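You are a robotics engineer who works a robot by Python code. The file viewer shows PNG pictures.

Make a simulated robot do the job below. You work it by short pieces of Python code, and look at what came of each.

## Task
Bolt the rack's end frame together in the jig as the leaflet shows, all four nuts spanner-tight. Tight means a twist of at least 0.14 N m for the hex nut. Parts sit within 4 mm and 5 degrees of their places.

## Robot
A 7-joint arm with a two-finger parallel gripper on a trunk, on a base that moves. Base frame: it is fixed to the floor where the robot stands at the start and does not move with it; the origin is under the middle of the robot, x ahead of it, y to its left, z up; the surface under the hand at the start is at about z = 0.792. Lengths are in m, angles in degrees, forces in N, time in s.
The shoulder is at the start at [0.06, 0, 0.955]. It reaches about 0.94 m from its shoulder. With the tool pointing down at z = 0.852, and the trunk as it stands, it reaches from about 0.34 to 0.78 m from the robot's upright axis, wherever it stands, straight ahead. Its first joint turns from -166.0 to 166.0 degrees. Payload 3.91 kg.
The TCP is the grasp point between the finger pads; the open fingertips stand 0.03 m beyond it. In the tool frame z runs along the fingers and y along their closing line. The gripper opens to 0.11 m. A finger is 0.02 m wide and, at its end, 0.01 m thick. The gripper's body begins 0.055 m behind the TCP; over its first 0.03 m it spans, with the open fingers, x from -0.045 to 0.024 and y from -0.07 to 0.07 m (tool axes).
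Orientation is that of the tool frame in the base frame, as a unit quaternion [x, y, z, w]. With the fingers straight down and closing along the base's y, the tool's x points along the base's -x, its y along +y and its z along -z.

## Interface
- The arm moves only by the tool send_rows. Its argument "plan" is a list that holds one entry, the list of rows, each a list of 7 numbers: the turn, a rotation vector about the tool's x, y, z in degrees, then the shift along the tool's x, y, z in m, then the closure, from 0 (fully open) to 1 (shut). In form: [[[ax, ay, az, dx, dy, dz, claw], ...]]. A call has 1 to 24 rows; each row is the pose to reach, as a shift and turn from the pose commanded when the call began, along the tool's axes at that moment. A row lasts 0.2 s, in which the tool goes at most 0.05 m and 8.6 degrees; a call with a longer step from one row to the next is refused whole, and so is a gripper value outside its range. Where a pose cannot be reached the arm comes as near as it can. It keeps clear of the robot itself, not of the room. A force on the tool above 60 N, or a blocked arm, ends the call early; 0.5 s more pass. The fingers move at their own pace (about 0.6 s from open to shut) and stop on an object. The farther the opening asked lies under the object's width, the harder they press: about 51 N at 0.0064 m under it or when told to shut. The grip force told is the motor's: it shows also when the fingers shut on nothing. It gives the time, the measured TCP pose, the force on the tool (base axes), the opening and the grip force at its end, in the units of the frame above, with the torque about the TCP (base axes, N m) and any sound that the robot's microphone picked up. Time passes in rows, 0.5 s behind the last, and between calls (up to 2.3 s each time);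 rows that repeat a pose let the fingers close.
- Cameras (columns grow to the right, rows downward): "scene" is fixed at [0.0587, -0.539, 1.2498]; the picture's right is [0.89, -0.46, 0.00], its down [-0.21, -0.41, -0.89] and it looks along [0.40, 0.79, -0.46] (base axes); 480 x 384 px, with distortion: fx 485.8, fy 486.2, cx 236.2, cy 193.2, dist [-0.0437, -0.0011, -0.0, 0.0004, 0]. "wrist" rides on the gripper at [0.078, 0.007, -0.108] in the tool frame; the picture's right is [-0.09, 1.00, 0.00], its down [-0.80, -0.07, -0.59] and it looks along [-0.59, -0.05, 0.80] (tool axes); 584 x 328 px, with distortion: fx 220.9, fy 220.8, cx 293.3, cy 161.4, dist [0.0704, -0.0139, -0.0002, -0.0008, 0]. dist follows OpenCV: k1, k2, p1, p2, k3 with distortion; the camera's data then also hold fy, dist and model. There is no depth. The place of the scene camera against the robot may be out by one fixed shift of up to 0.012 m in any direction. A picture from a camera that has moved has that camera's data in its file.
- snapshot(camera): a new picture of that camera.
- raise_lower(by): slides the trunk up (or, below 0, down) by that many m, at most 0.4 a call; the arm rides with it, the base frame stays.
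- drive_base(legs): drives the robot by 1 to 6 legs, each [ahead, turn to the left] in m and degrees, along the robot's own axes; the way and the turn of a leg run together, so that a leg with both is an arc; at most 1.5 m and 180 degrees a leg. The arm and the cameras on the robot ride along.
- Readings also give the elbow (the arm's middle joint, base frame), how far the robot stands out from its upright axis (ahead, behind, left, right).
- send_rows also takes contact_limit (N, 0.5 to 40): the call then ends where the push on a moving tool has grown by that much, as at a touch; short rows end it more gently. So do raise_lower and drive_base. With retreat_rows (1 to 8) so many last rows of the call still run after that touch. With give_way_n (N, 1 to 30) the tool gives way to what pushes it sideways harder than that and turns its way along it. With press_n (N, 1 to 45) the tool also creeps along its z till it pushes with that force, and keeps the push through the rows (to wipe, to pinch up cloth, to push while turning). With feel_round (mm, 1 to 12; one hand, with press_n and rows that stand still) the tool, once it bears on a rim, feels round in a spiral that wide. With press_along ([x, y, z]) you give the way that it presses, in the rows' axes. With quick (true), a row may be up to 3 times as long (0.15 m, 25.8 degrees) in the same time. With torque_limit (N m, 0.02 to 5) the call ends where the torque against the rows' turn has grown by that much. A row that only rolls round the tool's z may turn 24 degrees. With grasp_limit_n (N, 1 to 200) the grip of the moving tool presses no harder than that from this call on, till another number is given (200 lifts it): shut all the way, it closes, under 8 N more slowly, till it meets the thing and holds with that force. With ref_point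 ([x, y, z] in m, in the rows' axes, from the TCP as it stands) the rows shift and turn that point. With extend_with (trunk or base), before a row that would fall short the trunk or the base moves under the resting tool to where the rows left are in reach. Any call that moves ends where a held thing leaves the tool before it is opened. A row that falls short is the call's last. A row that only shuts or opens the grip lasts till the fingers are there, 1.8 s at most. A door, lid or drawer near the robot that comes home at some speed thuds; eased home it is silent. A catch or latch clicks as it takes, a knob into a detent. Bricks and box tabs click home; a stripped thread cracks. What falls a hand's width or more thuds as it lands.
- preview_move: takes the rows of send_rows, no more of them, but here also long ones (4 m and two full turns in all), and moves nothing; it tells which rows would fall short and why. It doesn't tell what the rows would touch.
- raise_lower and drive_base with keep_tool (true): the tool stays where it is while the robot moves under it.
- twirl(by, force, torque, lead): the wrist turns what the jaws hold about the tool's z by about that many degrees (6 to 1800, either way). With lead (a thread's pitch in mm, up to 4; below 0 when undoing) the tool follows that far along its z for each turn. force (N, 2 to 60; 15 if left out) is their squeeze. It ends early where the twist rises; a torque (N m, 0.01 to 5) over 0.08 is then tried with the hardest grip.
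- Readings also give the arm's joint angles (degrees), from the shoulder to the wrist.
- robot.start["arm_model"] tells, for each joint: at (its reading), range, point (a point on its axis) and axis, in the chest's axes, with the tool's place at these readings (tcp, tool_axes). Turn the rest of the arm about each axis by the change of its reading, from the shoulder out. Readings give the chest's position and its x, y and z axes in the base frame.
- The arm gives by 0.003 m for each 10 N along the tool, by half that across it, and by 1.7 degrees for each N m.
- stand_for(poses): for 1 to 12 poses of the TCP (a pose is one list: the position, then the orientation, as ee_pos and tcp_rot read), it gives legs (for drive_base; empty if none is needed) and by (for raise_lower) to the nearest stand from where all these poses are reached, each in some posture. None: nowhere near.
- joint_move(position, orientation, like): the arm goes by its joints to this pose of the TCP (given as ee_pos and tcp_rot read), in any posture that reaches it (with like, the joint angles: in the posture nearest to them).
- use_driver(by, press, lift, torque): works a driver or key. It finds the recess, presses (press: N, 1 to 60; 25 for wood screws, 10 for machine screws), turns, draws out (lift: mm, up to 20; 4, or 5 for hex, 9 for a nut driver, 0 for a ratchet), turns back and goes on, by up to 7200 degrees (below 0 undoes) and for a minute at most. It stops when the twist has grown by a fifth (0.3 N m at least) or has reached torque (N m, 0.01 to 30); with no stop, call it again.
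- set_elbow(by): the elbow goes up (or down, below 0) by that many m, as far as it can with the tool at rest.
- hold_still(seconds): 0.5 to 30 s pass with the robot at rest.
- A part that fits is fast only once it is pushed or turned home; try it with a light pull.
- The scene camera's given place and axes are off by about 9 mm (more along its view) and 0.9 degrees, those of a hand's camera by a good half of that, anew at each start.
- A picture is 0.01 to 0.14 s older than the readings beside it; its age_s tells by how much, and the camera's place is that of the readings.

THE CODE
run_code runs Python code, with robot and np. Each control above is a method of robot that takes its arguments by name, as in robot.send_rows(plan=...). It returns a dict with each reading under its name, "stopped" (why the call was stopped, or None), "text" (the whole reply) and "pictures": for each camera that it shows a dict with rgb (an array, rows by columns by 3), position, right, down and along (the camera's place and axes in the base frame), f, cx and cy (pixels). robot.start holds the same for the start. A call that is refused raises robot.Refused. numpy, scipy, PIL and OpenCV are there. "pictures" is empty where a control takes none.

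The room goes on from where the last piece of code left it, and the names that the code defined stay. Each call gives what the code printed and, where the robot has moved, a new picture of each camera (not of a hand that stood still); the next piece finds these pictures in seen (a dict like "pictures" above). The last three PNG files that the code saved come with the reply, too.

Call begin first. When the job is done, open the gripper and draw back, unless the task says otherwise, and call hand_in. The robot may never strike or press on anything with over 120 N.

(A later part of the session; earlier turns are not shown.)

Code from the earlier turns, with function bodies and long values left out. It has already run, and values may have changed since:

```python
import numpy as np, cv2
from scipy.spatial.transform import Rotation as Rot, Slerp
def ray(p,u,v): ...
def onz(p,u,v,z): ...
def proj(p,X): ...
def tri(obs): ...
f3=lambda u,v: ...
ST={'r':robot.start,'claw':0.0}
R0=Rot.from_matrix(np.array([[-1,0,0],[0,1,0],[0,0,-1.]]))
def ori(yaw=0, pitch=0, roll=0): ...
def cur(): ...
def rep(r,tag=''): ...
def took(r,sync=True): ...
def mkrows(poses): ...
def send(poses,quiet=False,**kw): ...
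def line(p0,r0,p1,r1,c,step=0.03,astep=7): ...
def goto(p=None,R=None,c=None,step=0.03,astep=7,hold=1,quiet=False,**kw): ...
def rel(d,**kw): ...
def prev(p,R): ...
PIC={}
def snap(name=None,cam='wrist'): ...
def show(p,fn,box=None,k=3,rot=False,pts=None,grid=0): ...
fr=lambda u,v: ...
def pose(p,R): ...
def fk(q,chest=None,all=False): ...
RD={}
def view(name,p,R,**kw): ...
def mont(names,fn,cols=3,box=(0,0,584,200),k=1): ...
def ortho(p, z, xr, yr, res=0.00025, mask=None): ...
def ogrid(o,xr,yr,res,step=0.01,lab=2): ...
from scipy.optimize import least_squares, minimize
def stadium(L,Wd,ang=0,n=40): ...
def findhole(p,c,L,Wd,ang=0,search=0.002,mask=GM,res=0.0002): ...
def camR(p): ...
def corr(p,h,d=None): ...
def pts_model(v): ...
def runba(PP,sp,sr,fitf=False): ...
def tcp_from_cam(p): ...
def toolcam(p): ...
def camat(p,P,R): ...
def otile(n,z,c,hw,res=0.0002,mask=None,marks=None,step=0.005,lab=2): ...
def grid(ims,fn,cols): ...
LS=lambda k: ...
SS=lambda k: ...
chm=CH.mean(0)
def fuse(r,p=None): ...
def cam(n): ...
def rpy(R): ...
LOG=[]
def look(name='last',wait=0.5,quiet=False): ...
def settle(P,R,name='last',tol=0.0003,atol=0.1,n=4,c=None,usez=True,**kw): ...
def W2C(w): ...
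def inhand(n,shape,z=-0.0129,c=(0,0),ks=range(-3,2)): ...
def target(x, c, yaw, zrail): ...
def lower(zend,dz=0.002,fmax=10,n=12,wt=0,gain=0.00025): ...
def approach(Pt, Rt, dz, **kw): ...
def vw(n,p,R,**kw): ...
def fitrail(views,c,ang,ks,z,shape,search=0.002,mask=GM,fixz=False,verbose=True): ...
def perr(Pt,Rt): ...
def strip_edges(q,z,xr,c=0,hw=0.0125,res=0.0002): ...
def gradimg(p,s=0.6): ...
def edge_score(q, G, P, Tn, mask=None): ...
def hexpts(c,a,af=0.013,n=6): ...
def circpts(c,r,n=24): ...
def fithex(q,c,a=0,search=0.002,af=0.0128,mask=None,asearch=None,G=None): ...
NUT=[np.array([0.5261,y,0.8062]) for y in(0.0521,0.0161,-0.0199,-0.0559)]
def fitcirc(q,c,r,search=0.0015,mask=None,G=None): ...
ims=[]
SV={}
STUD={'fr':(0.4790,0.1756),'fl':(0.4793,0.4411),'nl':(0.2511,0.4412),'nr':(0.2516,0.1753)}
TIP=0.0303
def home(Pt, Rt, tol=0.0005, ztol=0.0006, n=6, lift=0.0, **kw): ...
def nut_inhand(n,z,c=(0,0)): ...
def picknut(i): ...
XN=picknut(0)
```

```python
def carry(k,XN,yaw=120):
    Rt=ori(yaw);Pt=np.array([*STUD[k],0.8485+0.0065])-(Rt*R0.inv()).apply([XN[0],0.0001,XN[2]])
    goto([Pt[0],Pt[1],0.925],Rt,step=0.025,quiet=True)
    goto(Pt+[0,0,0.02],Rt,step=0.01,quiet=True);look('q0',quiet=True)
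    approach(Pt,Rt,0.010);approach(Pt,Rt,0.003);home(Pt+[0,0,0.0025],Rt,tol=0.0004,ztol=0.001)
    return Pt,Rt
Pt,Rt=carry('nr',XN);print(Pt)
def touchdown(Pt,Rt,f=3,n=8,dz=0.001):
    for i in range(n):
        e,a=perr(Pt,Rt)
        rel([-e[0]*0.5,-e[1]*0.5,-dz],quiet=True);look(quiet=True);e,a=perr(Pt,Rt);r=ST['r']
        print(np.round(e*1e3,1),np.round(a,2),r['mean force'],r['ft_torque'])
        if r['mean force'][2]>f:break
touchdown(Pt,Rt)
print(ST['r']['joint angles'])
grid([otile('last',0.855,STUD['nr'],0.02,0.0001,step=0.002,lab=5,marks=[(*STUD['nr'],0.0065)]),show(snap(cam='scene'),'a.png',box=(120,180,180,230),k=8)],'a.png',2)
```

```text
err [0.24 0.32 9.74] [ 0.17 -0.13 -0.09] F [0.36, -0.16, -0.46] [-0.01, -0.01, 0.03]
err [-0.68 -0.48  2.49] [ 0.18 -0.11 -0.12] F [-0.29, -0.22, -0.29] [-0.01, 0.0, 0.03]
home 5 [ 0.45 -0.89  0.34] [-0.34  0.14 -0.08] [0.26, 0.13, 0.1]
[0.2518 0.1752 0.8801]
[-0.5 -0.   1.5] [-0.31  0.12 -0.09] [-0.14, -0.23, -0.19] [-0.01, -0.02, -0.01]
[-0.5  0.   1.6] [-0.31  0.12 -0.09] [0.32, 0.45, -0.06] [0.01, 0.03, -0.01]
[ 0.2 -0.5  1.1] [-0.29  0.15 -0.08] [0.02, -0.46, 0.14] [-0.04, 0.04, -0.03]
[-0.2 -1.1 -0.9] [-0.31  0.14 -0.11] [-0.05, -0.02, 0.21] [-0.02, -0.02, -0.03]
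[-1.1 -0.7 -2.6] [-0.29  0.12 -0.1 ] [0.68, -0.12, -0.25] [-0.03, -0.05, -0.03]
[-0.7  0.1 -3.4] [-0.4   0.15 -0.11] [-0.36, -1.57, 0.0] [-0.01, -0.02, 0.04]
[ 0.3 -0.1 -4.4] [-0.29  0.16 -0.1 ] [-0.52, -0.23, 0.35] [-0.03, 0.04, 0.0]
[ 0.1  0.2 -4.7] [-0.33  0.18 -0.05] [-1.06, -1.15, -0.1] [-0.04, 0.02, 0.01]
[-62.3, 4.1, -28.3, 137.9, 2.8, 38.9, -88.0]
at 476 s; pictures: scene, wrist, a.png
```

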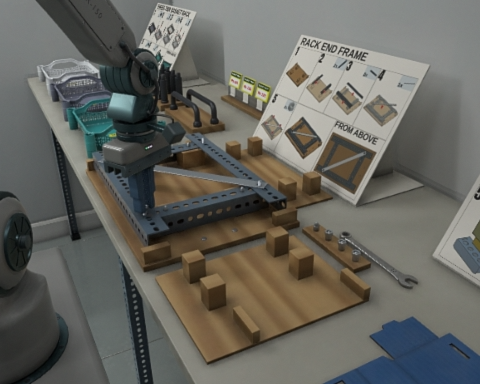

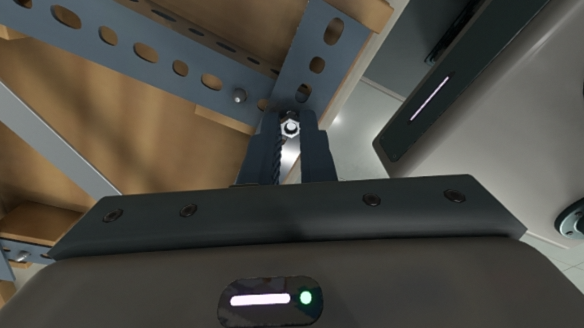

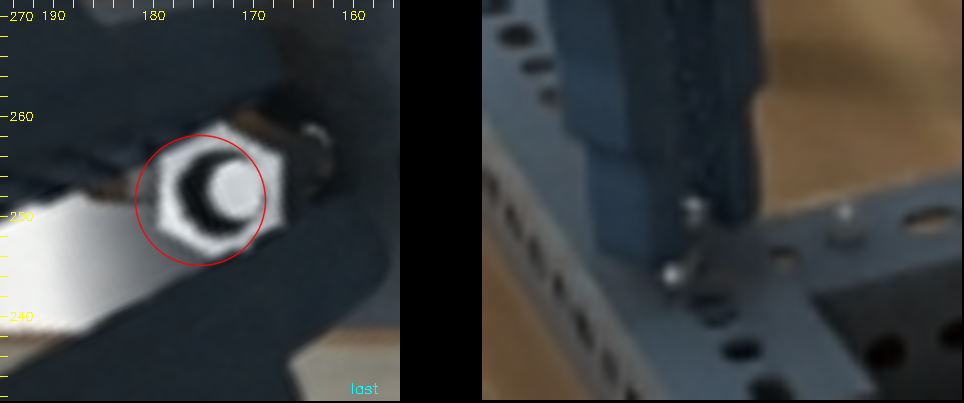

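```python
touchdown(Pt,Rt,f=3,n=6)
nut_inhand('last',XN[2])
grid([otile(camat(PIC['last'],[0,0,0],R0),XN[2],(0,0),0.02,0.0001,step=0.002,lab=5,marks=[(XN[0],XN[1],0.0065)]),show(snap(cam='scene'),'a.png',box=(120,180,180,230),k=8)],'a.png',2)
```

```text
[-0.5 -0.3 -5.6] [-0.3   0.16 -0.02] [-0.25, -0.51, 0.17] [0.0, 0.01, -0.01]
[ 0.2  0.4 -7.6] [-0.31  0.29 -0.07] [-3.37, -1.28, 1.17] [0.0, 0.04, -0.02]
[ 0.   0.1 -7.9] [-0.3   0.12 -0.01] [-0.5, -0.12, 3.04] [-0.01, 0.04, 0.01]
nut in hand [  0.44   0.07 -25.15] -1.0 9.6
at 479 s; pictures: scene, wrist, a.png
```

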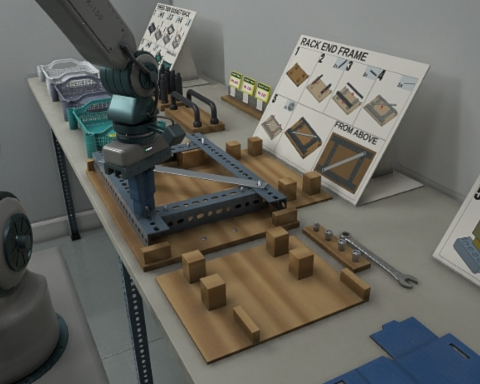

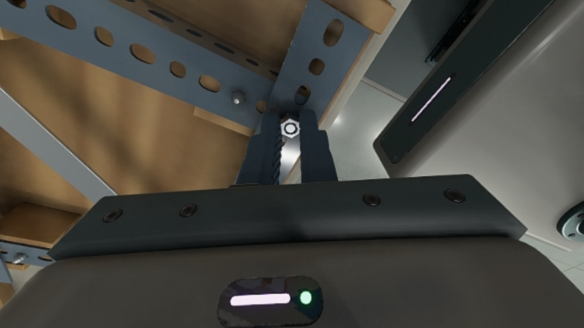

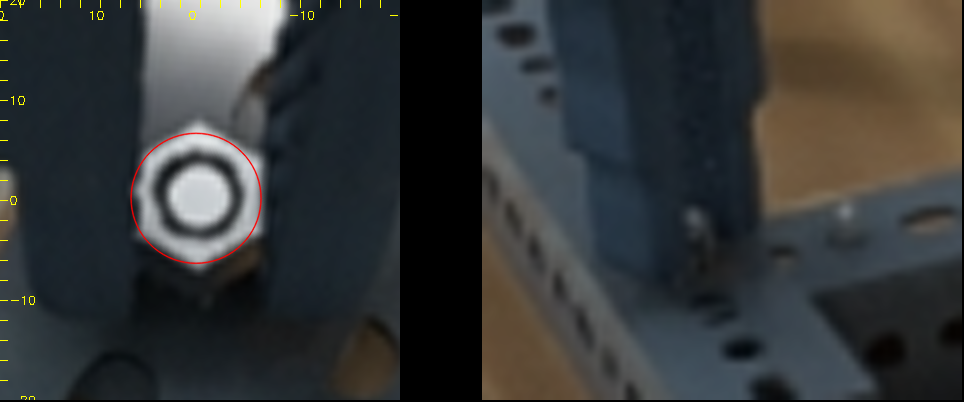

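```python
def turn(deg,lead=0.00125,astep=12,**kw):
    # clockwise seen from above for deg>0
    p0,r0=ST['cmd'];n=int(np.ceil(abs(deg)/astep))
    ps=[(p0+[0,0,-lead*deg*i/n/360],r0*Rot.from_euler('z',deg*i/n,degrees=True),ST['claw']) for i in range(1,n+1)]
    return send(ps,**kw)
r=turn(120,torque_limit=0.1);look()
r=turn(120,torque_limit=0.1);look()
```

```text
t 481.8 p [0.2524, 0.1767, 0.8716] rpy [0.  0.3 0.3] F [-2.5, 1.2, 3.3] T [0.07, 0.02, 0.03] w 0.0119 g 51.0 stop None
   > joints allow a turn about the tool's z of: [210.0, -200.0]
last est [0.2512 0.1753 0.8719] [-0.01  0.41  0.37] F [-3.36, 0.68, 3.41] T [0.09, 0.04, 0.01] w 0.0119 g 51.0
 t 484.7 p [0.2514, 0.1762, 0.8723] rpy [  -0.1    0.1 -120.2] F [-1.1, -0.5, 4.1] T [0.02, -0.01, 0.0] w 0.0119 g 51.5 stop None
   > joints allow a turn about the tool's z of: [90.0, -320.0]
last est [0.2523 0.1755 0.8718] [  -0.02    0.05 -120.15] F [-0.68, -0.75, 3.47] T [-0.03, -0.02, 0.01] w 0.0119 g 51.0
at 485 s; pictures: scene, wrist
```

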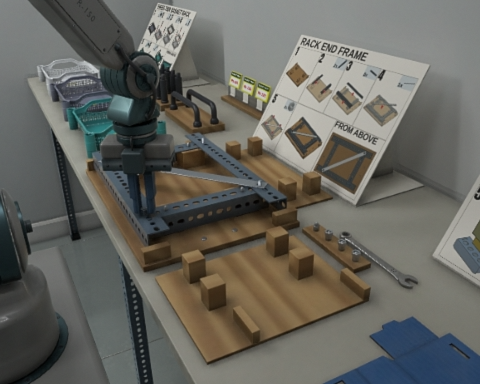

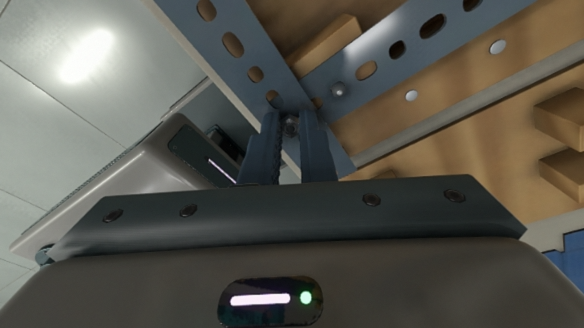

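```python
print(ST['cmd'][0])
for i in range(3):
    rel([0,0,0.001],quiet=True);look()
    if ST['r']['mean force'][2]<-2:break
```

```text
[0.2531 0.1765 0.8714]
last est [0.2518 0.1753 0.8719] [  -0.11    0.   -119.9 ] F [-0.37, -0.47, 0.0] T [0.04, 0.0, -0.03] w 0.0119 g 50.3
last est [0.2518 0.1754 0.8721] [  -0.12    0.03 -119.89] F [0.52, -0.47, -3.73] T [0.06, -0.02, -0.01] w 0.0119 g 51.0
at 487 s; pictures: scene, wrist
```

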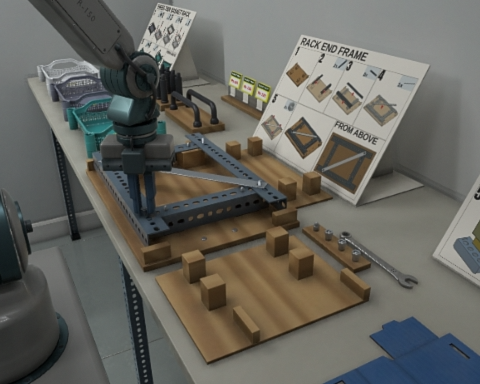

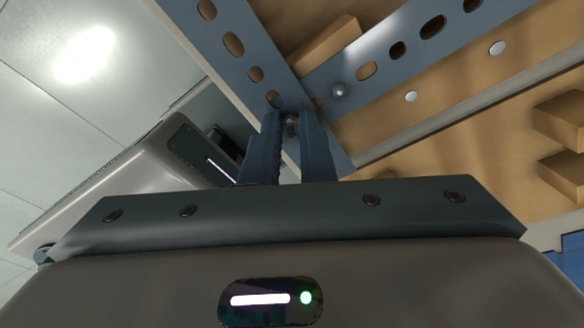

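```python
rel([0,0,-0.0012],quiet=True);look()
r=took(robot.twirl(by=1440,force=20,torque=0.06,lead=1.25));print(r['text'])
look('t1')
grid([otile(camat(PIC['t1'],[0,0,0],R0),XN[2],(0,0),0.025,0.0001,step=0.002,lab=5,marks=[(0,0,0.0065)]),show(snap(cam='scene'),'a.png',box=(120,180,180,230),k=10)],'a.png',2)
```

```text
last est [0.252  0.1754 0.8717] [  -0.22    0.03 -119.9 ] F [-2.34, 0.63, -0.16] T [0.1, 0.01, 0.01] w 0.0119 g 51.3
time_s: 552.4
ee_pos: [0.2524, 0.1763, 0.8682]
tcp_rot: [0.995, -0.096, 0.0, -0.001]
ft_force: [-0.4, 0.0, 0.8]
mean force: [-0.02, -0.2, 0.05]
ft_torque: [0.02, -0.01, -0.02]
gripper_width: 0.0204
grip_force: 0.0
joint angles: [-109.7, 40.5, -92.9, 138.7, 51.0, 56.6, 172.6]
elbow: [-0.0482, 0.2453, 1.2479]
trunk travel left (down, up): [-0.4, 0.21]
robot x, y, heading: [-0.0619, -0.0024, -0.2]
stands out: [0.414, 0.25, 0.323, 0.258]
chest position: [-0.0599, 0.0004, 0.9547]
chest axes: [[1.0, -0.0001, 0.0], [0.0001, 1.0, -0.0002], [0.0, 0.0002, 1.0]]
fingers rolled: 1150.0
strokes: 7
t1 est [0.2526 0.1763 0.8681] [ -0.04   0.03 169.08] F [0.04, 0.03, 0.35] T [0.0, -0.02, 0.04] w 0.0204 g 0.0
at 553 s; pictures: scene, wrist, a.png
```

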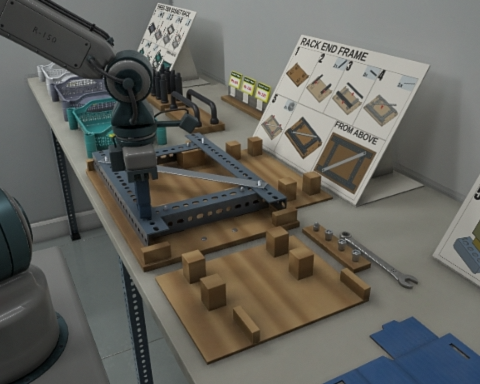

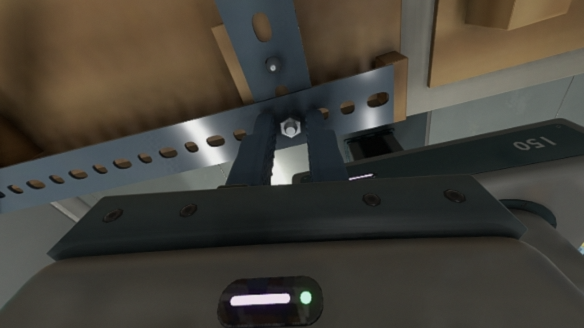

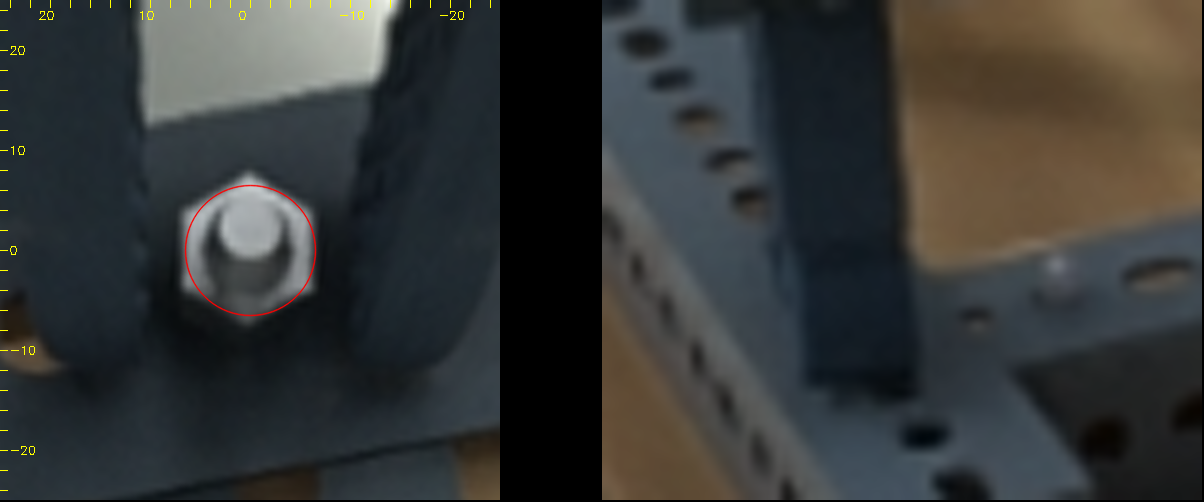

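```python
print(r['stopped'],[k for k in r])
ST['claw']=W2C(0.0204)
rel([0,0,0.05],step=0.01)
goto([0.30,0.175,0.93],ori(90),quiet=True)
r=goto([0.36,0.12,0.93],ori(0));print(r['joint angles'],r['elbow'])
```

```text
None ['stopped', 'text', 'time_s', 'ee_pos', 'tcp_rot', 'ft_force', 'mean force', 'ft_torque', 'gripper_width', 'grip_force', 'joint angles', 'elbow', 'trunk travel left (down, up)', 'robot x, y, heading', 'stands out', 'chest position', 'chest axes', 'fingers rolled', 'strokes', 'pictures']
 t 554.2 p [0.2488, 0.1762, 0.9193] rpy [ -0.1   0.1 169.1] F [0.6, 0.4, -0.1] T [0.02, -0.02, 0.02] w 0.0204 g 0.0 stop None
   > joints allow a turn about the tool's z of: [30.0, -20.0]
 t 556.4 p [0.2706, 0.1738, 0.9226] rpy [  0.1   0.1 139.9] F [0.3, -0.5, 0.1] T [-0.01, -0.02, 0.01] w 0.0204 g 0.0 stop None
   > out of reach, approached as far as the arm can: row 1 (row 1: joint 6, 7 at its end (1 is at the shoulder); short by 0.006 m and 7.0 degrees)
   > joints allow a turn about the tool's z of: [0.0, -360.0]
[-89.4, 90.2, -124.0, 131.6, 65.9, 114.8, 172.5] [0.0318, 0.3779, 0.9668]
at 556 s; pictures: scene, wrist
```

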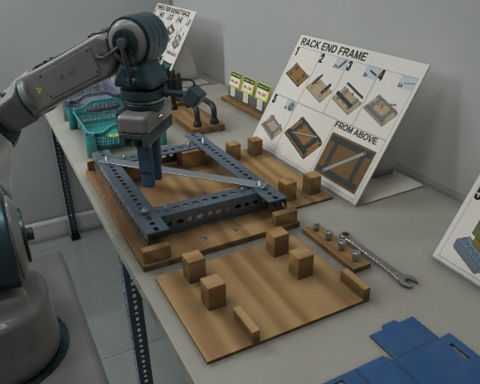

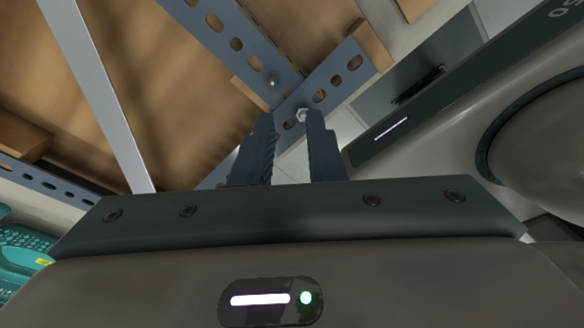

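```python
ST['cmd']=cur()
_send=send
def send(poses,quiet=False,**kw):
    r=_send(poses,quiet=quiet,**kw)
    if 'out of reach' in r['text']:
        ST['cmd']=cur();rep(r);raise RuntimeError('fell short')
    return r
def yawnow(): return rpy(ST['cmd'][1])[2]
def spin(deg,p=None,astep=8):
    # deg>0: counter-clockwise from above
    n=int(np.ceil(abs(deg)/80));p0=ST['cmd'][0].copy()
    for i in range(n):
        r=goto(None if p is None else p0+(np.array(p)-p0)*(i+1)/n,Rot.from_euler('z',deg/n,degrees=True)*ST['cmd'][1],astep=astep,quiet=True,hold=0)
    return r
r=spin(40,[0.28,0.175,0.95]);print(r['joint angles'],r['elbow'])
r=spin(60);print(r['joint angles'],r['elbow'])
r=took(robot.set_elbow(by=0.4));print(r['joint angles'],r['elbow'],r['ee_pos'],r['stopped'])
r=spin(120,[0.36,0.12,0.95]);print(r['joint angles'],r['elbow']);rep(r)
```

```text
[-97.6, 71.1, -117.6, 127.6, 58.1, 98.6, 142.8] [-0.015, 0.3569, 1.0854]
[-104.1, 58.0, -111.5, 127.9, 52.4, 85.6, 91.4] [-0.0439, 0.3123, 1.1594]
[-135.5, 8.5, -108.7, 127.8, 10.2, 55.3, 140.8] [-0.008, 0.0563, 1.3251] [0.2778, 0.1743, 0.9508] None
[-132.0, -16.1, -104.5, 119.2, -18.4, 58.4, 37.2] [0.1042, -0.0625, 1.3065]
 t 566.4 p [0.3616, 0.1192, 0.9493] rpy [-0.3  0.3 -0.3] F [-1.4, 0.7, 0.2] T [-0.02, 0.0, 0.0] w 0.0204 g 0.1 stop None
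   > joints allow a turn about the tool's z of: [150.0, -260.0]
at 566 s; pictures: scene, wrist
```

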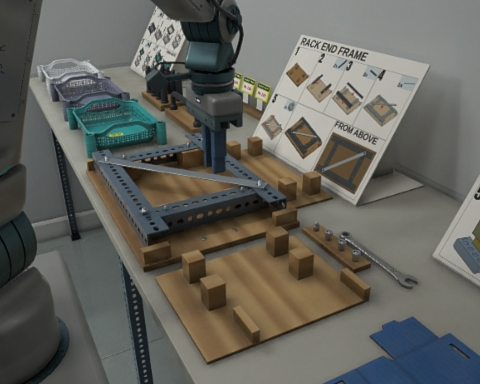

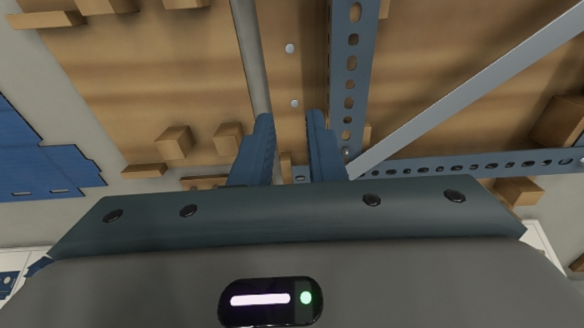

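```python
goto([0.38,0.15,1.08],ori(0),quiet=True)
def ik(P,R,q0,w=None):
    q0=np.array(q0,float)
    def res(q):
        p,Rm=fk(q,chm);return np.r_[(p-P)*1e3,Rot.from_matrix(Rm@R.as_matrix().T).as_rotvec(degrees=True)*5,q[2]*0.1]
    return least_squares(res,q0).x
def posture(P,R):
    q=ik(np.array(P),R,[-20,0,0,110,0,70,20]);print('like',q.round(1))
    r=took(robot.joint_move(position=[float(x) for x in P],orientation=[float(x) for x in R.as_quat()],like=[float(x) for x in q]))
    rep(r);print(r['joint angles'],r['elbow'],r['chest position']);return r
r=posture([0.38,0.15,1.08],ori(0))
```

```text
like [-21.5   3.6   0.  100.2  -0.   76.2  21.5]
 t 572.5 p [0.3798, 0.1496, 1.0795] rpy [-0.1 -0.1  0.1] F [0.7, 0.5, -0.2] T [-0.01, 0.01, 0.0] w 0.0204 g 0.0 stop None
[-22.7, 3.3, -1.2, 99.2, -0.1, 77.5, 21.3] [0.0551, 0.0233, 1.3242] [-0.0605, -0.0002, 0.9479]
at 573 s; pictures: scene, wrist
```

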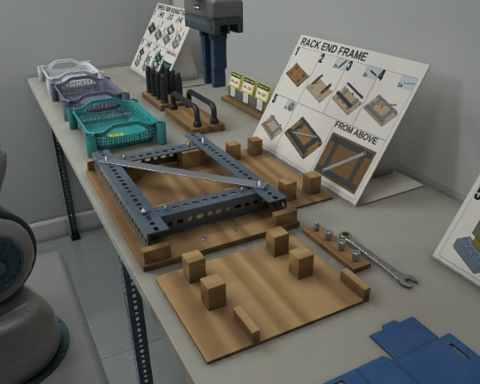

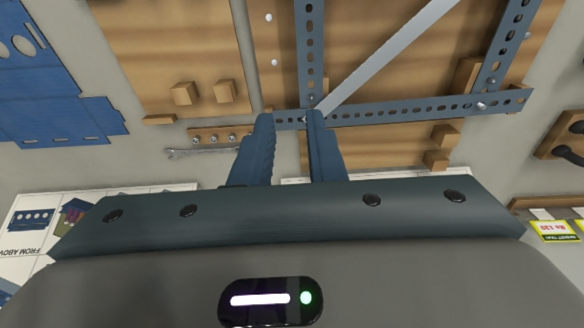

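```python
CHS={'key':None,'z':[],'last':None}
CHXY=np.array([-0.06095,-0.0002])
def fuse(r,p=None):
    if 'fused' in r: return r['fused']
    ch=np.array(r['chest position'])
    Pf,Rf=fk(r['joint angles'],np.array([*CHXY,0.0]))
    Pe=np.array(r['ee_pos'])-[0,0.0003,0]
    Pc,Rc=tcp_from_cam(p)
    if CHS['key'] is None or abs(ch[2]-CHS['key'])>0.0004: CHS['key']=ch[2];CHS['z']=[ch[2]]
    if CHS['last'] is None or np.linalg.norm(Pe-CHS['last'])>0.0005: CHS['z'].append((Pe[2]+Pc[2])/2-Pf[2])
    CHS['last']=Pe
    Pf=Pf+[0,0,np.mean(CHS['z'][-25:])]
    out=(0.5*Pf+0.25*Pe+0.25*Pc,Rot.concatenate([Rot.from_matrix(Rf),Rot.from_quat(r['tcp_rot']),Rc]).mean())
    r['fused']=out;r['parts']=(Pf,Pe,Pc)
    return out
for n in RD:
    if np.linalg.norm(np.array(RD[n]['chest position'])-chm)<0.0007:
        Pf,Rf=fk(RD[n]['joint angles'],chm);Pc,Rc=tcp_from_cam(PIC[n])
        RD[n]['fused']=(0.5*(Pf+[0.00075,0,0])+0.25*(np.array(RD[n]['ee_pos'])-[0,0.0005,0])+0.25*Pc,Rot.concatenate([Rot.from_matrix(Rf),Rot.from_quat(RD[n]['tcp_rot']),Rc]).mean())
def look(name='last',wait=0.5,quiet=False):
    r=robot.hold_still(seconds=wait);ST['r']=r
    PIC[name]=snap();RD[name]={k:v for k,v in r.items() if k!='pictures'}
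    P_,R_=fuse(RD[name],PIC[name]);ST['est']=(P_,R_);LOG.append((RD[name],tcp_from_cam(PIC[name])))
    if not quiet: print(name,'est',P_,rpy(R_),'F',r.get('mean force'),'T',r['ft_torque'],'w',r['gripper_width'],'g',r['grip_force'])
    return P_,R_
n0=len(LOG)
XN=picknut(1)
print(np.array([np.r_[l[0]['parts'][1]-l[0]['parts'][0],l[0]['parts'][2]-l[0]['parts'][0]] for l in LOG[n0:]]).round(4)*1e3)
```

```text
nut seen [0.5249 0.0165 0.8062] -0.5956057796684887 6.137993441075293
err [ 0.35 -0.41 10.53] [ 0.08  0.18 -0.21] F [-0.32, -0.22, 0.03] [0.01, -0.02, 0.02]
err [ 0.2  -0.32 -0.43] [-0.13 -0.17  0.33] F [-0.24, 0.18, 0.69] [0.04, -0.02, 0.01]
home 0 [ 0.2  -0.32 -0.43] [-0.13 -0.17  0.33] [-0.24, 0.18, 0.69]
p1 est [0.5263 0.0158 0.8313] [-0.14 -0.17  0.33] F [-0.28, -0.05, 0.18] T [0.03, 0.02, 0.01] w 0.0121 g 51.0
nut in hand [ -0.7    0.47 -25.12] -3.9 4.48
p2 est [0.5255 0.0168 0.9135] [-0.11 -0.18  0.33] F [0.1, -0.13, 0.1] T [-0.04, -0.01, -0.03] w 0.0121 g 51.5
nut in hand [ -0.55   0.47 -25.12] -1.9 5.07
[[-0.5  0.2 -1.3 -0.1 -0.7 -0.7]
 [-0.5 -0.7 -0.6 -0.4 -0.4  0.4]
 [ 1.5  0.3  0.4 -0.4 -0.2 -0.5]
 [ 1.5  0.4  0.3 -0.4 -0.1 -0.6]
 [-0.2  0.  -1.2 -0.5  0.1 -0.3]]
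at 585 s; pictures: scene, wrist, a.png
```

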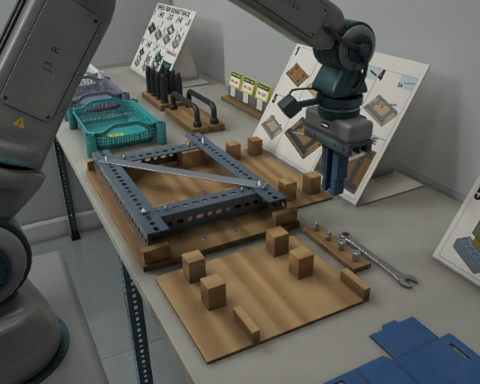

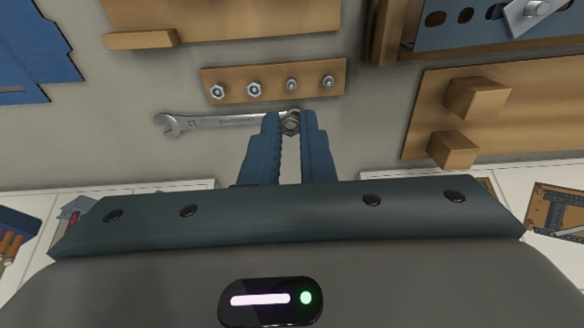

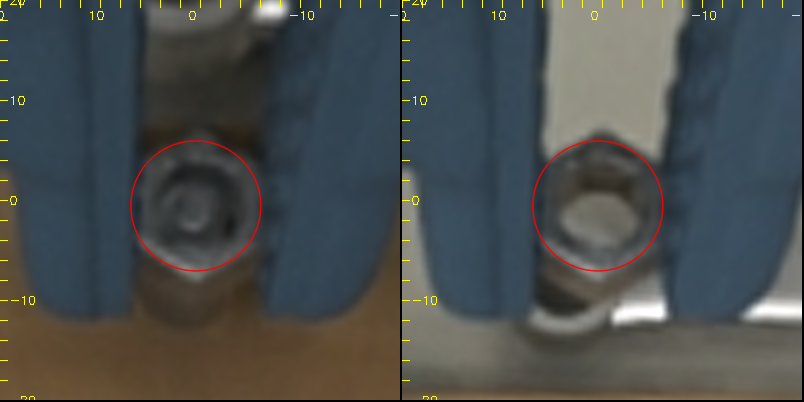

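```python
def startnut(k,XN):
    Pt,Rt=carry(k,XN);touchdown(Pt,Rt,f=2.5,n=14)
    e,a=perr(Pt,Rt)
    if e[2]>-0.004: print('not over the stud',e);return False
    for i in range(2):
        r=turn(120,torque_limit=0.1,quiet=True);look()
        if r['stopped']:print(r['stopped']);return False
    for i in range(4):
        rel([0,0,0.001],quiet=True);look()
        if ST['r']['mean force'][2]<-2:break
    else: print('no hold');return False
    rel([0,0,ST['r']['mean force'][2]*0.0003],quiet=True);look()
    return True
print(startnut('fl',XN),ST['r']['joint angles'])
```

```text
err [-0.74 -1.38 11.64] [0.03 0.25 0.08] F [0.0, -0.15, -0.03] [0.01, -0.01, 0.03]
err [-0.26  0.67  2.45] [0.   0.19 0.06] F [-0.35, -0.14, 0.12] [0.02, 0.03, 0.0]
home 2 [ 0.1  -0.35  0.66] [0.01 0.17 0.07] [0.11, -0.15, -0.28]
[0.2 0.6 1.4] [0.02 0.18 0.09] [0.27, 0.15, -0.06] [0.02, 0.01, -0.01]
[ 0.5  0.5 -0.1] [0.02 0.25 0.07] [0.09, 0.03, 0.17] [0.02, -0.01, 0.02]
[ 0.2 -0.4  0.3] [0.02 0.18 0.09] [0.13, -0.1, -0.15] [-0.03, 0.01, 0.0]
[ 0.2  0.1 -1.1] [0.06 0.19 0.07] [-0.11, 0.02, -0.02] [0.03, -0.02, -0.02]
[-0.2 -0.8 -2.5] [0.05 0.21 0.09] [-0.1, 0.09, 0.17] [-0.02, 0.0, -0.01]
[-0.7 -0.2 -3.2] [0.04 0.18 0.13] [0.41, -0.14, -0.01] [0.02, -0.01, 0.03]
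[-0.6 -0.6 -4.2] [0.03 0.14 0.11] [0.53, -0.3, -0.16] [0.02, 0.01, 0.0]
[-0.4  0.2 -5.8] [-0.03  0.11  0.05] [1.89, -0.96, -0.1] [-0.04, 0.0, 0.0]
[-0.1  0.3 -6.2] [-0.03  0.19  0.09] [0.53, -0.78, 0.17] [-0.02, -0.03, 0.01]
[ 0.1  0.3 -7.1] [0.03 0.11 0.08] [0.05, -1.97, -0.71] [0.0, -0.04, 0.02]
[ 0.5  0.  -7.1] [ 0.07 -0.11  0.11] [2.32, -1.61, 2.94] [-0.03, 0.01, 0.0]
last est [0.4803 0.4415 0.8728] [-0.15 -0.35 -0.31] F [2.84, -2.0, 1.23] T [-0.04, -0.03, 0.0] w 0.0121 g 51.8
last est [0.48   0.4416 0.8724] [   0.13   -0.09 -120.4 ] F [-1.15, -3.34, 3.08] T [-0.08, 0.08, 0.01] w 0.0121 g 51.1
last est [0.4796 0.4419 0.8721] [   0.16   -0.08 -120.43] F [-0.08, -3.32, 0.85] T [-0.05, 0.03, 0.01] w 0.0121 g 51.1
last est [0.4794 0.4419 0.8724] [   0.17   -0.15 -120.41] F [-0.57, -3.98, -1.14] T [-0.08, 0.0, 0.0] w 0.0121 g 50.8
last est [0.4794 0.4419 0.8724] [   0.1    -0.18 -120.41] F [-1.11, -3.22, -2.72] T [-0.09, 0.04, -0.02] w 0.0121 g 51.4
last est [0.4789 0.4419 0.8725] [   0.14    0.01 -120.09] F [0.14, -1.26, -1.46] T [-0.07, 0.03, -0.02] w 0.0121 g 51.1
True [-55.8, 51.4, -26.7, 61.9, 21.7, 71.1, 151.1]
at 617 s; pictures: scene, wrist
```

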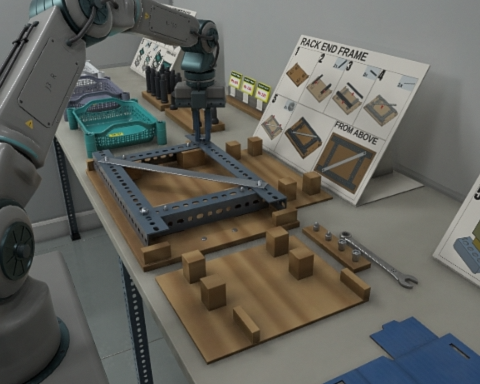

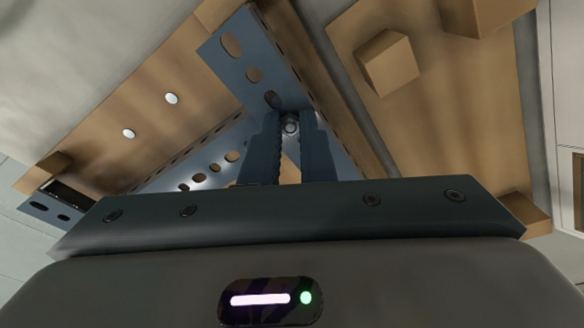

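```python
def rundown(n=8,stroke=240,tl=0.07):
    tot=0
    for i in range(n):
        goto(c=W2C(0.021),hold=2,quiet=True)
        turn(-stroke,lead=0,astep=20,quiet=True)
        goto(c=1.0,hold=3,quiet=True)
        y0=rpy(Rot.from_quat(ST['r']['tcp_rot']))[2]
        r=turn(stroke,astep=10,torque_limit=tl,quiet=True)
        y1=rpy(Rot.from_quat(r['tcp_rot']))[2];d=(y0-y1+3)%360-3;tot+=d
        print('stroke',i,round(d),r['stopped'],end=' | ');look()
        if r['stopped']:break
    return tot
print(rundown())
print(ST['r']['joint angles'])
```

```text
stroke 0 240 None | last est [0.4785 0.4422 0.8722] [   0.09   -0.27 -120.27] F [0.76, -3.62, -0.09] T [-0.11, -0.03, -0.01] w 0.0119 g 51.0
stroke 1 240 None | last est [0.4796 0.4424 0.8714] [   0.32    0.16 -120.19] F [4.2, 0.52, 0.07] T [0.01, -0.04, 0.0] w 0.0118 g 51.6
stroke 2 241 None | last est [0.4784 0.4413 0.8704] [   0.14   -0.13 -120.39] F [-1.14, -5.24, 0.2] T [-0.11, -0.04, -0.02] w 0.0119 g 51.0
stroke 3 240 None | last est [0.4789 0.4417 0.8693] [   0.29   -0.02 -120.29] F [1.04, -4.56, -0.14] T [-0.15, 0.06, 0.03] w 0.0121 g 51.0
stroke 4 230 stopped in row 24: the torque grew by the amount asked; the commanded pose is now the measured one | last est [0.4793 0.442  0.8694] [  -0.02   -0.02 -110.1 ] F [-0.45, -1.18, 0.05] T [0.0, -0.02, -0.07] w 0.0116 g 51.5
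1191.71
[-53.8, 51.1, -22.6, 61.8, 18.5, 70.3, 142.8]
at 672 s; pictures: scene, wrist
```

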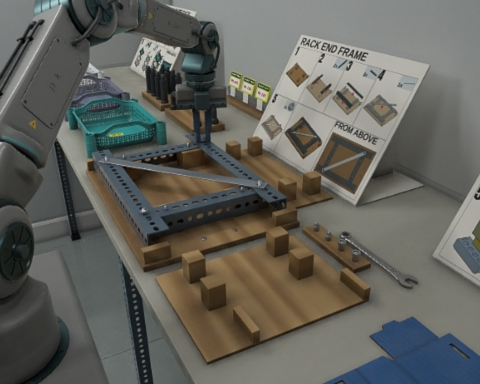

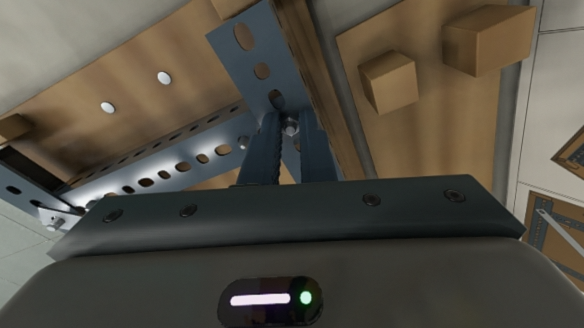

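```python
def ft(n=4):
    T=[];F=[]
    for i in range(n):
        r=robot.hold_still(seconds=0.5);T.append(r['ft_torque']);F.append(r['mean force'])
    ST['r']=r
    return np.mean(F,0),np.mean(T,0)
def nutang(n='last'):
    q=camat(PIC[n],[0,0,0],R0);X,a,s=fithex(q,[0,0,XN[2]],search=0.0015,asearch=True);return np.round(X*1e3,2),round(a,1),round(s,1)
print(ft(),nutang())
for i in range(8):
    turn(2,quiet=True);F,T=ft();P_,R_=look(quiet=True)
    print(rpy(ST['cmd'][1])[2],rpy(R_)[2],F,T,ST['r']['gripper_width'],nutang())
    if abs(T[2])>0.11:break
```

```text
(array([-0.175 , -0.76  ,  0.3075]), array([-0.02  ,  0.0325, -0.0225])) (array([ -0.68,  -0.2 , -25.12]), np.float64(1.1), np.float64(4.4))
-112.2 -112.0 [-0.6375 -1.2975 -0.0175] [-0.0075  0.0125  0.0375] 0.0116 (array([ -0.68,  -0.11, -25.12]), np.float64(2.5), np.float64(4.3))
-114.2 -113.91 [-2.6225 -1.31    0.265 ] [0.0175 0.0075 0.0525] 0.0116 (array([ -0.57,  -0.24, -25.12]), np.float64(4.1), np.float64(4.3))
-116.2 -115.85 [-0.5725 -1.14    0.3175] [-0.01   -0.015   0.0275] 0.0116 (array([ -0.6 ,  -0.2 , -25.12]), np.float64(3.0), np.float64(4.2))
-118.2 -117.81 [ 0.09   -1.0175  0.46  ] [-0.04   -0.0125  0.0575] 0.0116 (array([ -0.6 ,  -0.16, -25.12]), np.float64(2.6), np.float64(4.6))
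-120.2 -119.75 [ 0.0475 -1.1125  0.4225] [-0.0225  0.02    0.06  ] 0.0116 (array([ -0.64,  -0.23, -25.12]), np.float64(2.0), np.float64(4.5))
-122.2 -121.98 [-0.2075 -0.8475  0.5825] [-0.0075  0.0125  0.075 ] 0.0116 (array([ -0.66,  -0.25, -25.12]), np.float64(-4.6), np.float64(4.4))
-124.2 -123.98 [-0.06   -0.855   0.5525] [-0.0225  0.      0.07  ] 0.0116 (array([ -0.34,   0.08, -25.12]), np.float64(6.2), np.float64(4.3))
-126.2 -125.91 [ 2.075  -1.5425  0.565 ] [-0.04   -0.0625  0.06  ] 0.0116 (array([ -0.34,  -0.02, -25.12]), np.float64(6.4), np.float64(5.0))
at 699 s; pictures: scene, wrist
```

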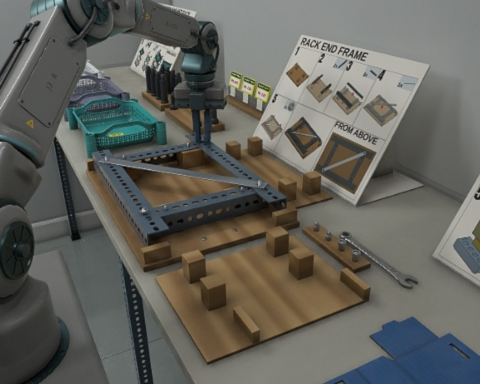

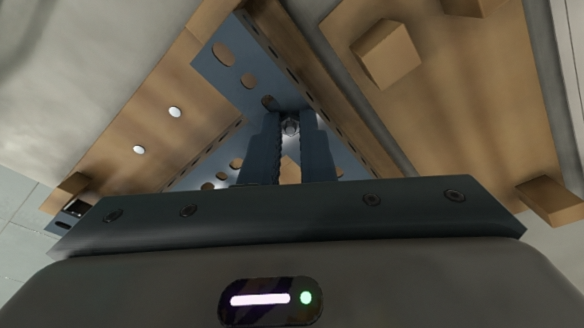

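```python
def release():
    turn(-1.5,lead=0,quiet=True)
    goto(c=W2C(0.022),hold=3,quiet=True)
    rel([0,0,0.055],step=0.012,quiet=True)
    q7=ST['r']['joint angles'][6];y=yawnow()
    if q7>90 and y>0:y-=360
    if q7<-90 and y<-90:y+=360
    r=spin(-y) if abs(y)>1 else ST['r'];print(r['joint angles'],yawnow())
release()
XN=picknut(2)
```

```text
[-43.0, 47.2, -0.9, 57.1, 0.8, 75.7, 41.8] -0.0
nut seen [ 0.5251 -0.019   0.8062] -2.1621481392111037 6.261633665281344
err [1.1  0.77 7.7 ] [ 0.09 -0.02  0.16] F [0.01, 0.01, -0.08] [0.0, -0.03, -0.01]
err [-0.82  0.59  0.59] [0.1  0.07 0.21] F [0.33, 0.11, -0.06] [0.0, 0.0, -0.03]
home 1 [ 0.4   0.03 -0.54] [0.09 0.04 0.17] [-0.2, 0.46, -0.09]
p1 est [ 0.5265 -0.0194  0.8308] [0.08 0.07 0.2 ] F [0.14, 0.28, -0.23] T [0.02, 0.05, 0.01] w 0.0117 g 50.9
nut in hand [ -1.36   0.59 -24.55] -1.6 4.45
p2 est [ 0.5262 -0.0184  0.9131] [0.1  0.01 0.17] F [-0.01, -0.07, 0.38] T [-0.02, 0.0, -0.01] w 0.0117 g 50.7
nut in hand [ -1.12   0.46 -24.55] -3.7 4.97
at 721 s; pictures: scene, wrist, a.png
```

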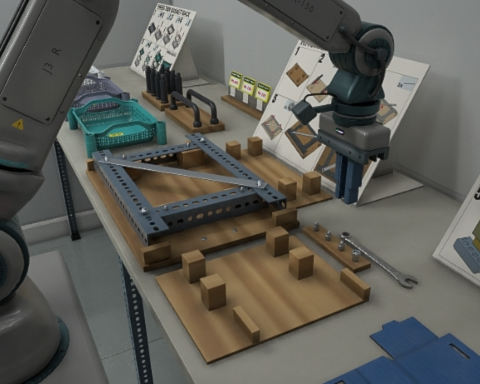

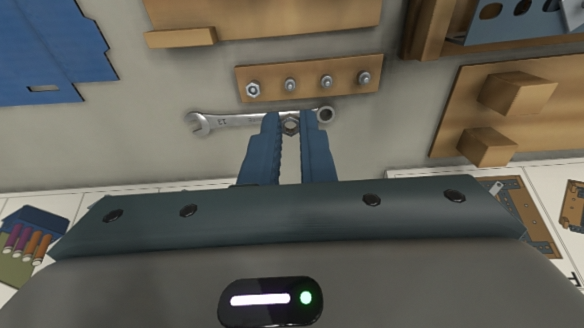

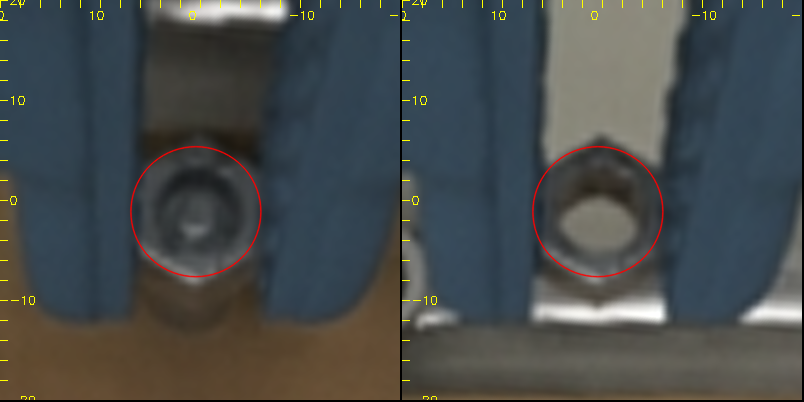

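```python
def turn(deg,lead=0.00105,astep=12,off=(0,0,0),**kw):
    # clockwise from above for deg>0, about a point off (tool axes)
    p0,r0=ST['cmd'];n=int(np.ceil(abs(deg)/astep));c=p0+r0.apply(off);ps=[]
    for i in range(1,n+1):
        R=r0*Rot.from_euler('z',deg*i/n,degrees=True);ps.append((c-R.apply(off)+[0,0,-lead*deg*i/n/360],R,ST['claw']))
    return send(ps,**kw)
def startnut(k,XN):
    Pt,Rt=carry(k,XN);touchdown(Pt,Rt,f=2.5,n=14)
    e,a=perr(Pt,Rt)
    if e[2]>-0.003: print('not over the stud',e);return False
    for i in range(2):
        r=turn(120,torque_limit=0.1,quiet=True,off=(-XN[0],0,0));look()
        if r['stopped']:print(r['stopped']);return False
    for i in range(5):
        rel([0,0,0.001],quiet=True);look()
        if ST['r']['mean force'][2]<-2:break
    else: print('no hold');return False
    rel([0,0,ST['r']['mean force'][2]*0.0003],quiet=True);look()
    return True
print(startnut('fr',XN),ST['r']['joint angles'])
```

```text
err [0.81 0.2  9.22] [-0.04 -0.03 -0.17] F [-0.08, 0.09, 0.17] [0.03, 0.02, 0.03]
err [-0.66  0.24  2.89] [-0.03 -0.05 -0.15] F [0.11, -0.07, 0.04] [-0.02, -0.01, 0.01]
home 2 [ 0.16 -0.36 -0.41] [-0.05 -0.04 -0.17] [-0.31, -0.21, -0.14]
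[ 0.2 -0.4  2.1] [-0.05 -0.05 -0.17] [0.47, -0.18, -0.09] [0.03, -0.03, 0.0]
[ 0.3  0.5 -0.5] [-0.04 -0.01 -0.19] [0.13, 0.25, -0.02] [-0.01, 0.01, 0.04]
[-0.  -0.8 -0.4] [-0.09 -0.01 -0.17] [-0.11, -0.38, -0.57] [0.01, 0.0, -0.04]
[-0.1 -0.8 -1.6] [-0.13 -0.   -0.16] [0.22, -0.39, 0.25] [-0.05, 0.03, -0.02]
[-0.1  0.2 -1.4] [-0.27 -0.15 -0.16] [0.79, -2.38, 2.85] [-0.08, -0.01, 0.0]
not over the stud [-0.0001  0.0002 -0.0014]
False [-4.9, 29.1, 20.6, 99.7, -12.6, 53.4, -89.2]
at 737 s; pictures: scene, wrist
```

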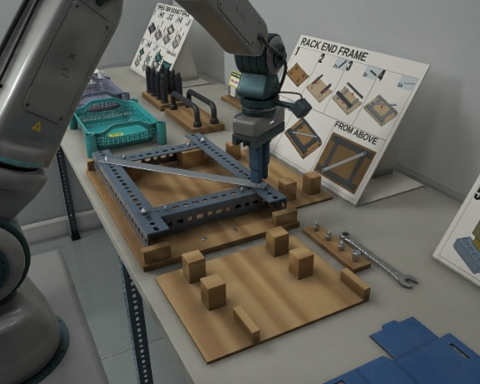

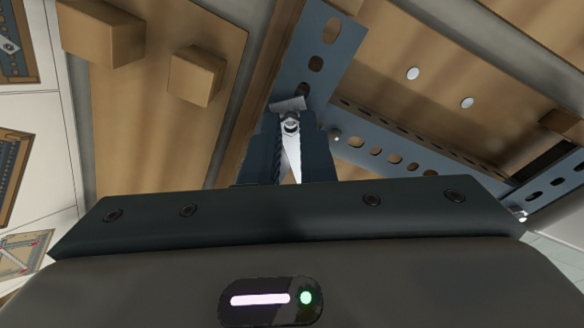

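```python
def touchdown2(Pt,Rt,n=14,dz=0.001):
    for i in range(n):
        F=np.array(ST['r']['mean force']);d=np.clip(F[:2]*0.0003,-0.0008,0.0008)*(np.abs(F[:2])>0.6)
        rel([d[0],d[1],-dz if F[2]<2 else 0],quiet=True);look(quiet=True);e,a=perr(Pt,Rt);r=ST['r'];F=r['mean force']
        print(np.round(e*1e3,1),np.round(a,2),F,r['ft_torque'])
        if F[2]>2.5 and e[2]<-0.004 and np.hypot(F[0],F[1])<3:break
Rt=ori(120);Pt=np.array([*STUD['fr'],0.855])-(Rt*R0.inv()).apply([XN[0],0.0001,XN[2]])
touchdown2(Pt,Rt)
nut_inhand('last',XN[2],XN[:2])
grid([otile(camat(PIC['last'],[0,0,0],R0),XN[2],(0,0),0.02,0.0001,step=0.002,lab=5,marks=[(XN[0],XN[1],0.0065)]),show(snap(cam='scene'),'a.png',box=(230,155,290,205),k=8)],'a.png',2)
```

```text
[ 0.4  0.3 -1.1] [-0.27 -0.19 -0.16] [0.45, -2.19, 2.24] [-0.11, -0.02, 0.01]
[ 0.7 -0.2 -1.5] [-0.24 -0.04 -0.17] [-0.68, -2.0, 2.55] [-0.13, 0.01, -0.01]
[ 0.6 -0.7 -1.5] [-0.04  0.28  0.32] [-0.21, -1.14, 0.04] [0.0, -0.05, 0.01]
[ 1.3 -0.3 -4.2] [-0.01  0.16  0.38] [0.22, -0.35, -0.3] [-0.03, -0.01, -0.02]
[ 1.  -0.8 -4.6] [0.06 0.04 0.32] [3.56, 1.25, 0.28] [0.0, -0.1, -0.02]
[ 1.1 -0.7 -4.8] [0.14 0.12 0.39] [1.87, 1.56, 2.33] [0.03, -0.09, -0.01]
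[ 1.4 -0.8 -4.9] [0.04 0.31 0.41] [-2.14, 1.02, 4.91] [0.01, 0.01, 0.02]
nut in hand [ -0.58   0.1  -24.55] -1.0 7.5
at 744 s; pictures: scene, wrist, a.png
```

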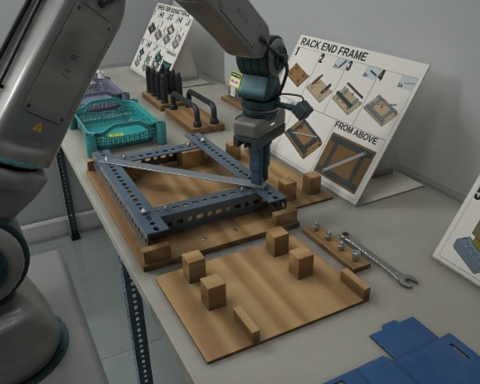

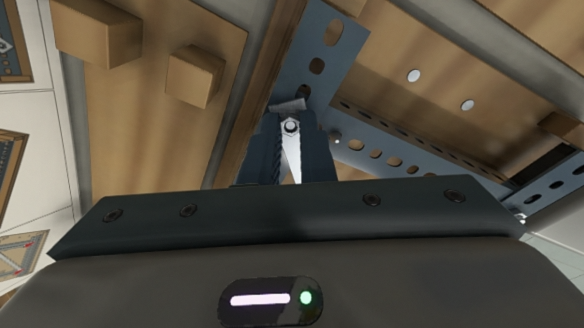

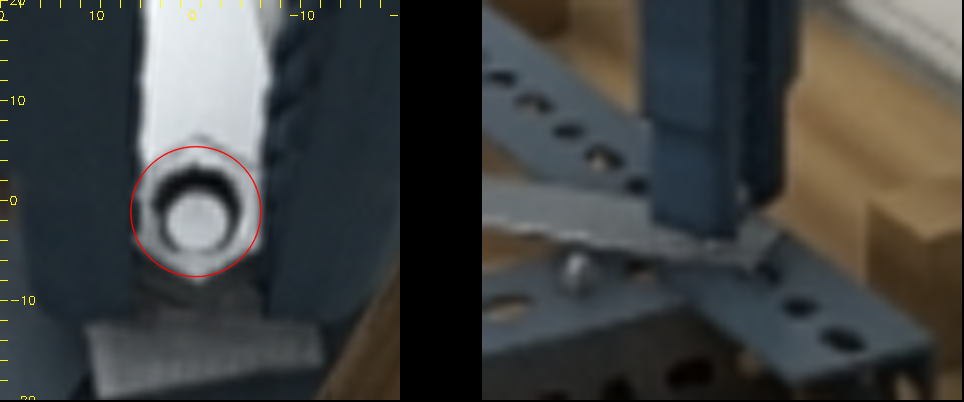

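```python
def firstturn(dx):
    for i in range(2):
        r=turn(120,torque_limit=0.1,quiet=True,off=(-dx,0,0));look()
        if r['stopped']:print(r['stopped']);return False
    for i in range(5):
        rel([0,0,0.001],quiet=True);look()
        if ST['r']['mean force'][2]<-2:break
    else: print('no hold');return False
    rel([0,0,ST['r']['mean force'][2]*0.0003],quiet=True);look()
    return True
ok=firstturn(-0.0006);print(ok)
def rundown(n=7,stroke=240,tl=0.08):
    tot=0
    for i in range(n):
        F=np.array(ST['r']['mean force'])
        goto(c=W2C(0.021),hold=2,quiet=True)
        ST_cmd=ST['cmd'][0]+np.r_[np.clip(F[:2]*0.00008,-0.0004,0.0004),np.clip(F[2]*0.0002,-0.0005,0.0005)]
        goto(ST_cmd,hold=0,quiet=True)
        turn(-stroke,lead=0,astep=20,quiet=True)
        goto(c=1.0,hold=3,quiet=True)
        y0=rpy(Rot.from_quat(ST['r']['tcp_rot']))[2]
        r=turn(stroke,astep=10,torque_limit=tl,quiet=True)
        y1=rpy(Rot.from_quat(r['tcp_rot']))[2];d=(y0-y1+3)%360-3;tot+=d
        print('stroke',i,round(d),r['stopped'],end=' | ');look()
        if r['stopped']:break
    return tot
if ok: print(rundown())
```

```text
last est [0.4805 0.1758 0.8746] [ 0.14 -0.02  0.03] F [-1.79, 0.04, 3.18] T [0.03, 0.06, -0.01] w 0.0117 g 50.6
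last est [0.4799 0.175  0.8749] [  -0.42   -0.03 -119.9 ] F [-3.83, -1.54, 5.48] T [-0.05, 0.08, 0.02] w 0.0117 g 50.8
last est [0.48   0.175  0.8753] [  -0.45   -0.04 -119.94] F [-3.84, -1.11, 0.66] T [-0.01, 0.03, 0.01] w 0.0117 g 50.8
last est [0.4799 0.175  0.8749] [  -0.45   -0.08 -119.98] F [-3.78, -0.62, 1.47] T [-0.09, 0.05, -0.01] w 0.0117 g 50.9
last est [0.4797 0.1755 0.8753] [  -0.48   -0.07 -119.94] F [-3.47, -1.05, -0.95] T [0.0, 0.08, -0.02] w 0.0117 g 51.1
last est [0.4793 0.1756 0.8747] [  -0.41   -0.15 -119.82] F [-1.49, -2.08, -4.1] T [-0.06, 0.03, -0.01] w 0.0117 g 50.6
last est [0.4791 0.1755 0.8747] [  -0.37   -0.08 -119.82] F [-1.84, -1.87, -4.6] T [-0.04, 0.03, 0.0] w 0.0117 g 50.9
True
stroke 0 240 None | last est [0.4806 0.1758 0.8761] [   0.04    0.04 -120.09] F [1.64, 1.97, 0.34] T [0.07, -0.06, 0.0] w 0.0119 g 51.2
stroke 1 240 None | last est [0.4797 0.1757 0.8743] [  -0.01    0.04 -119.83] F [-0.79, -1.31, -2.6] T [0.0, -0.02, -0.03] w 0.0118 g 51.1
stroke 2 240 None | last est [0.4796 0.175  0.8736] [  -0.06    0.01 -120.16] F [0.16, 0.19, 3.08] T [-0.02, 0.02, 0.0] w 0.0121 g 51.1
stroke 3 240 None | last est [0.4804 0.1755 0.8737] [  -0.01    0.11 -120.17] F [0.94, 2.27, 2.46] T [0.05, -0.01, -0.01] w 0.0118 g 51.1
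stroke 4 233 stopped in row 24: the torque grew by the amount asked; the commanded pose is now the measured one | last est [0.48   0.1753 0.8732] [   0.02   -0.01 -112.25] F [-0.51, 0.23, 0.11] T [0.0, 0.0, -0.05] w 0.0118 g 50.6
1193.5
at 813 s; pictures: scene, wrist
```

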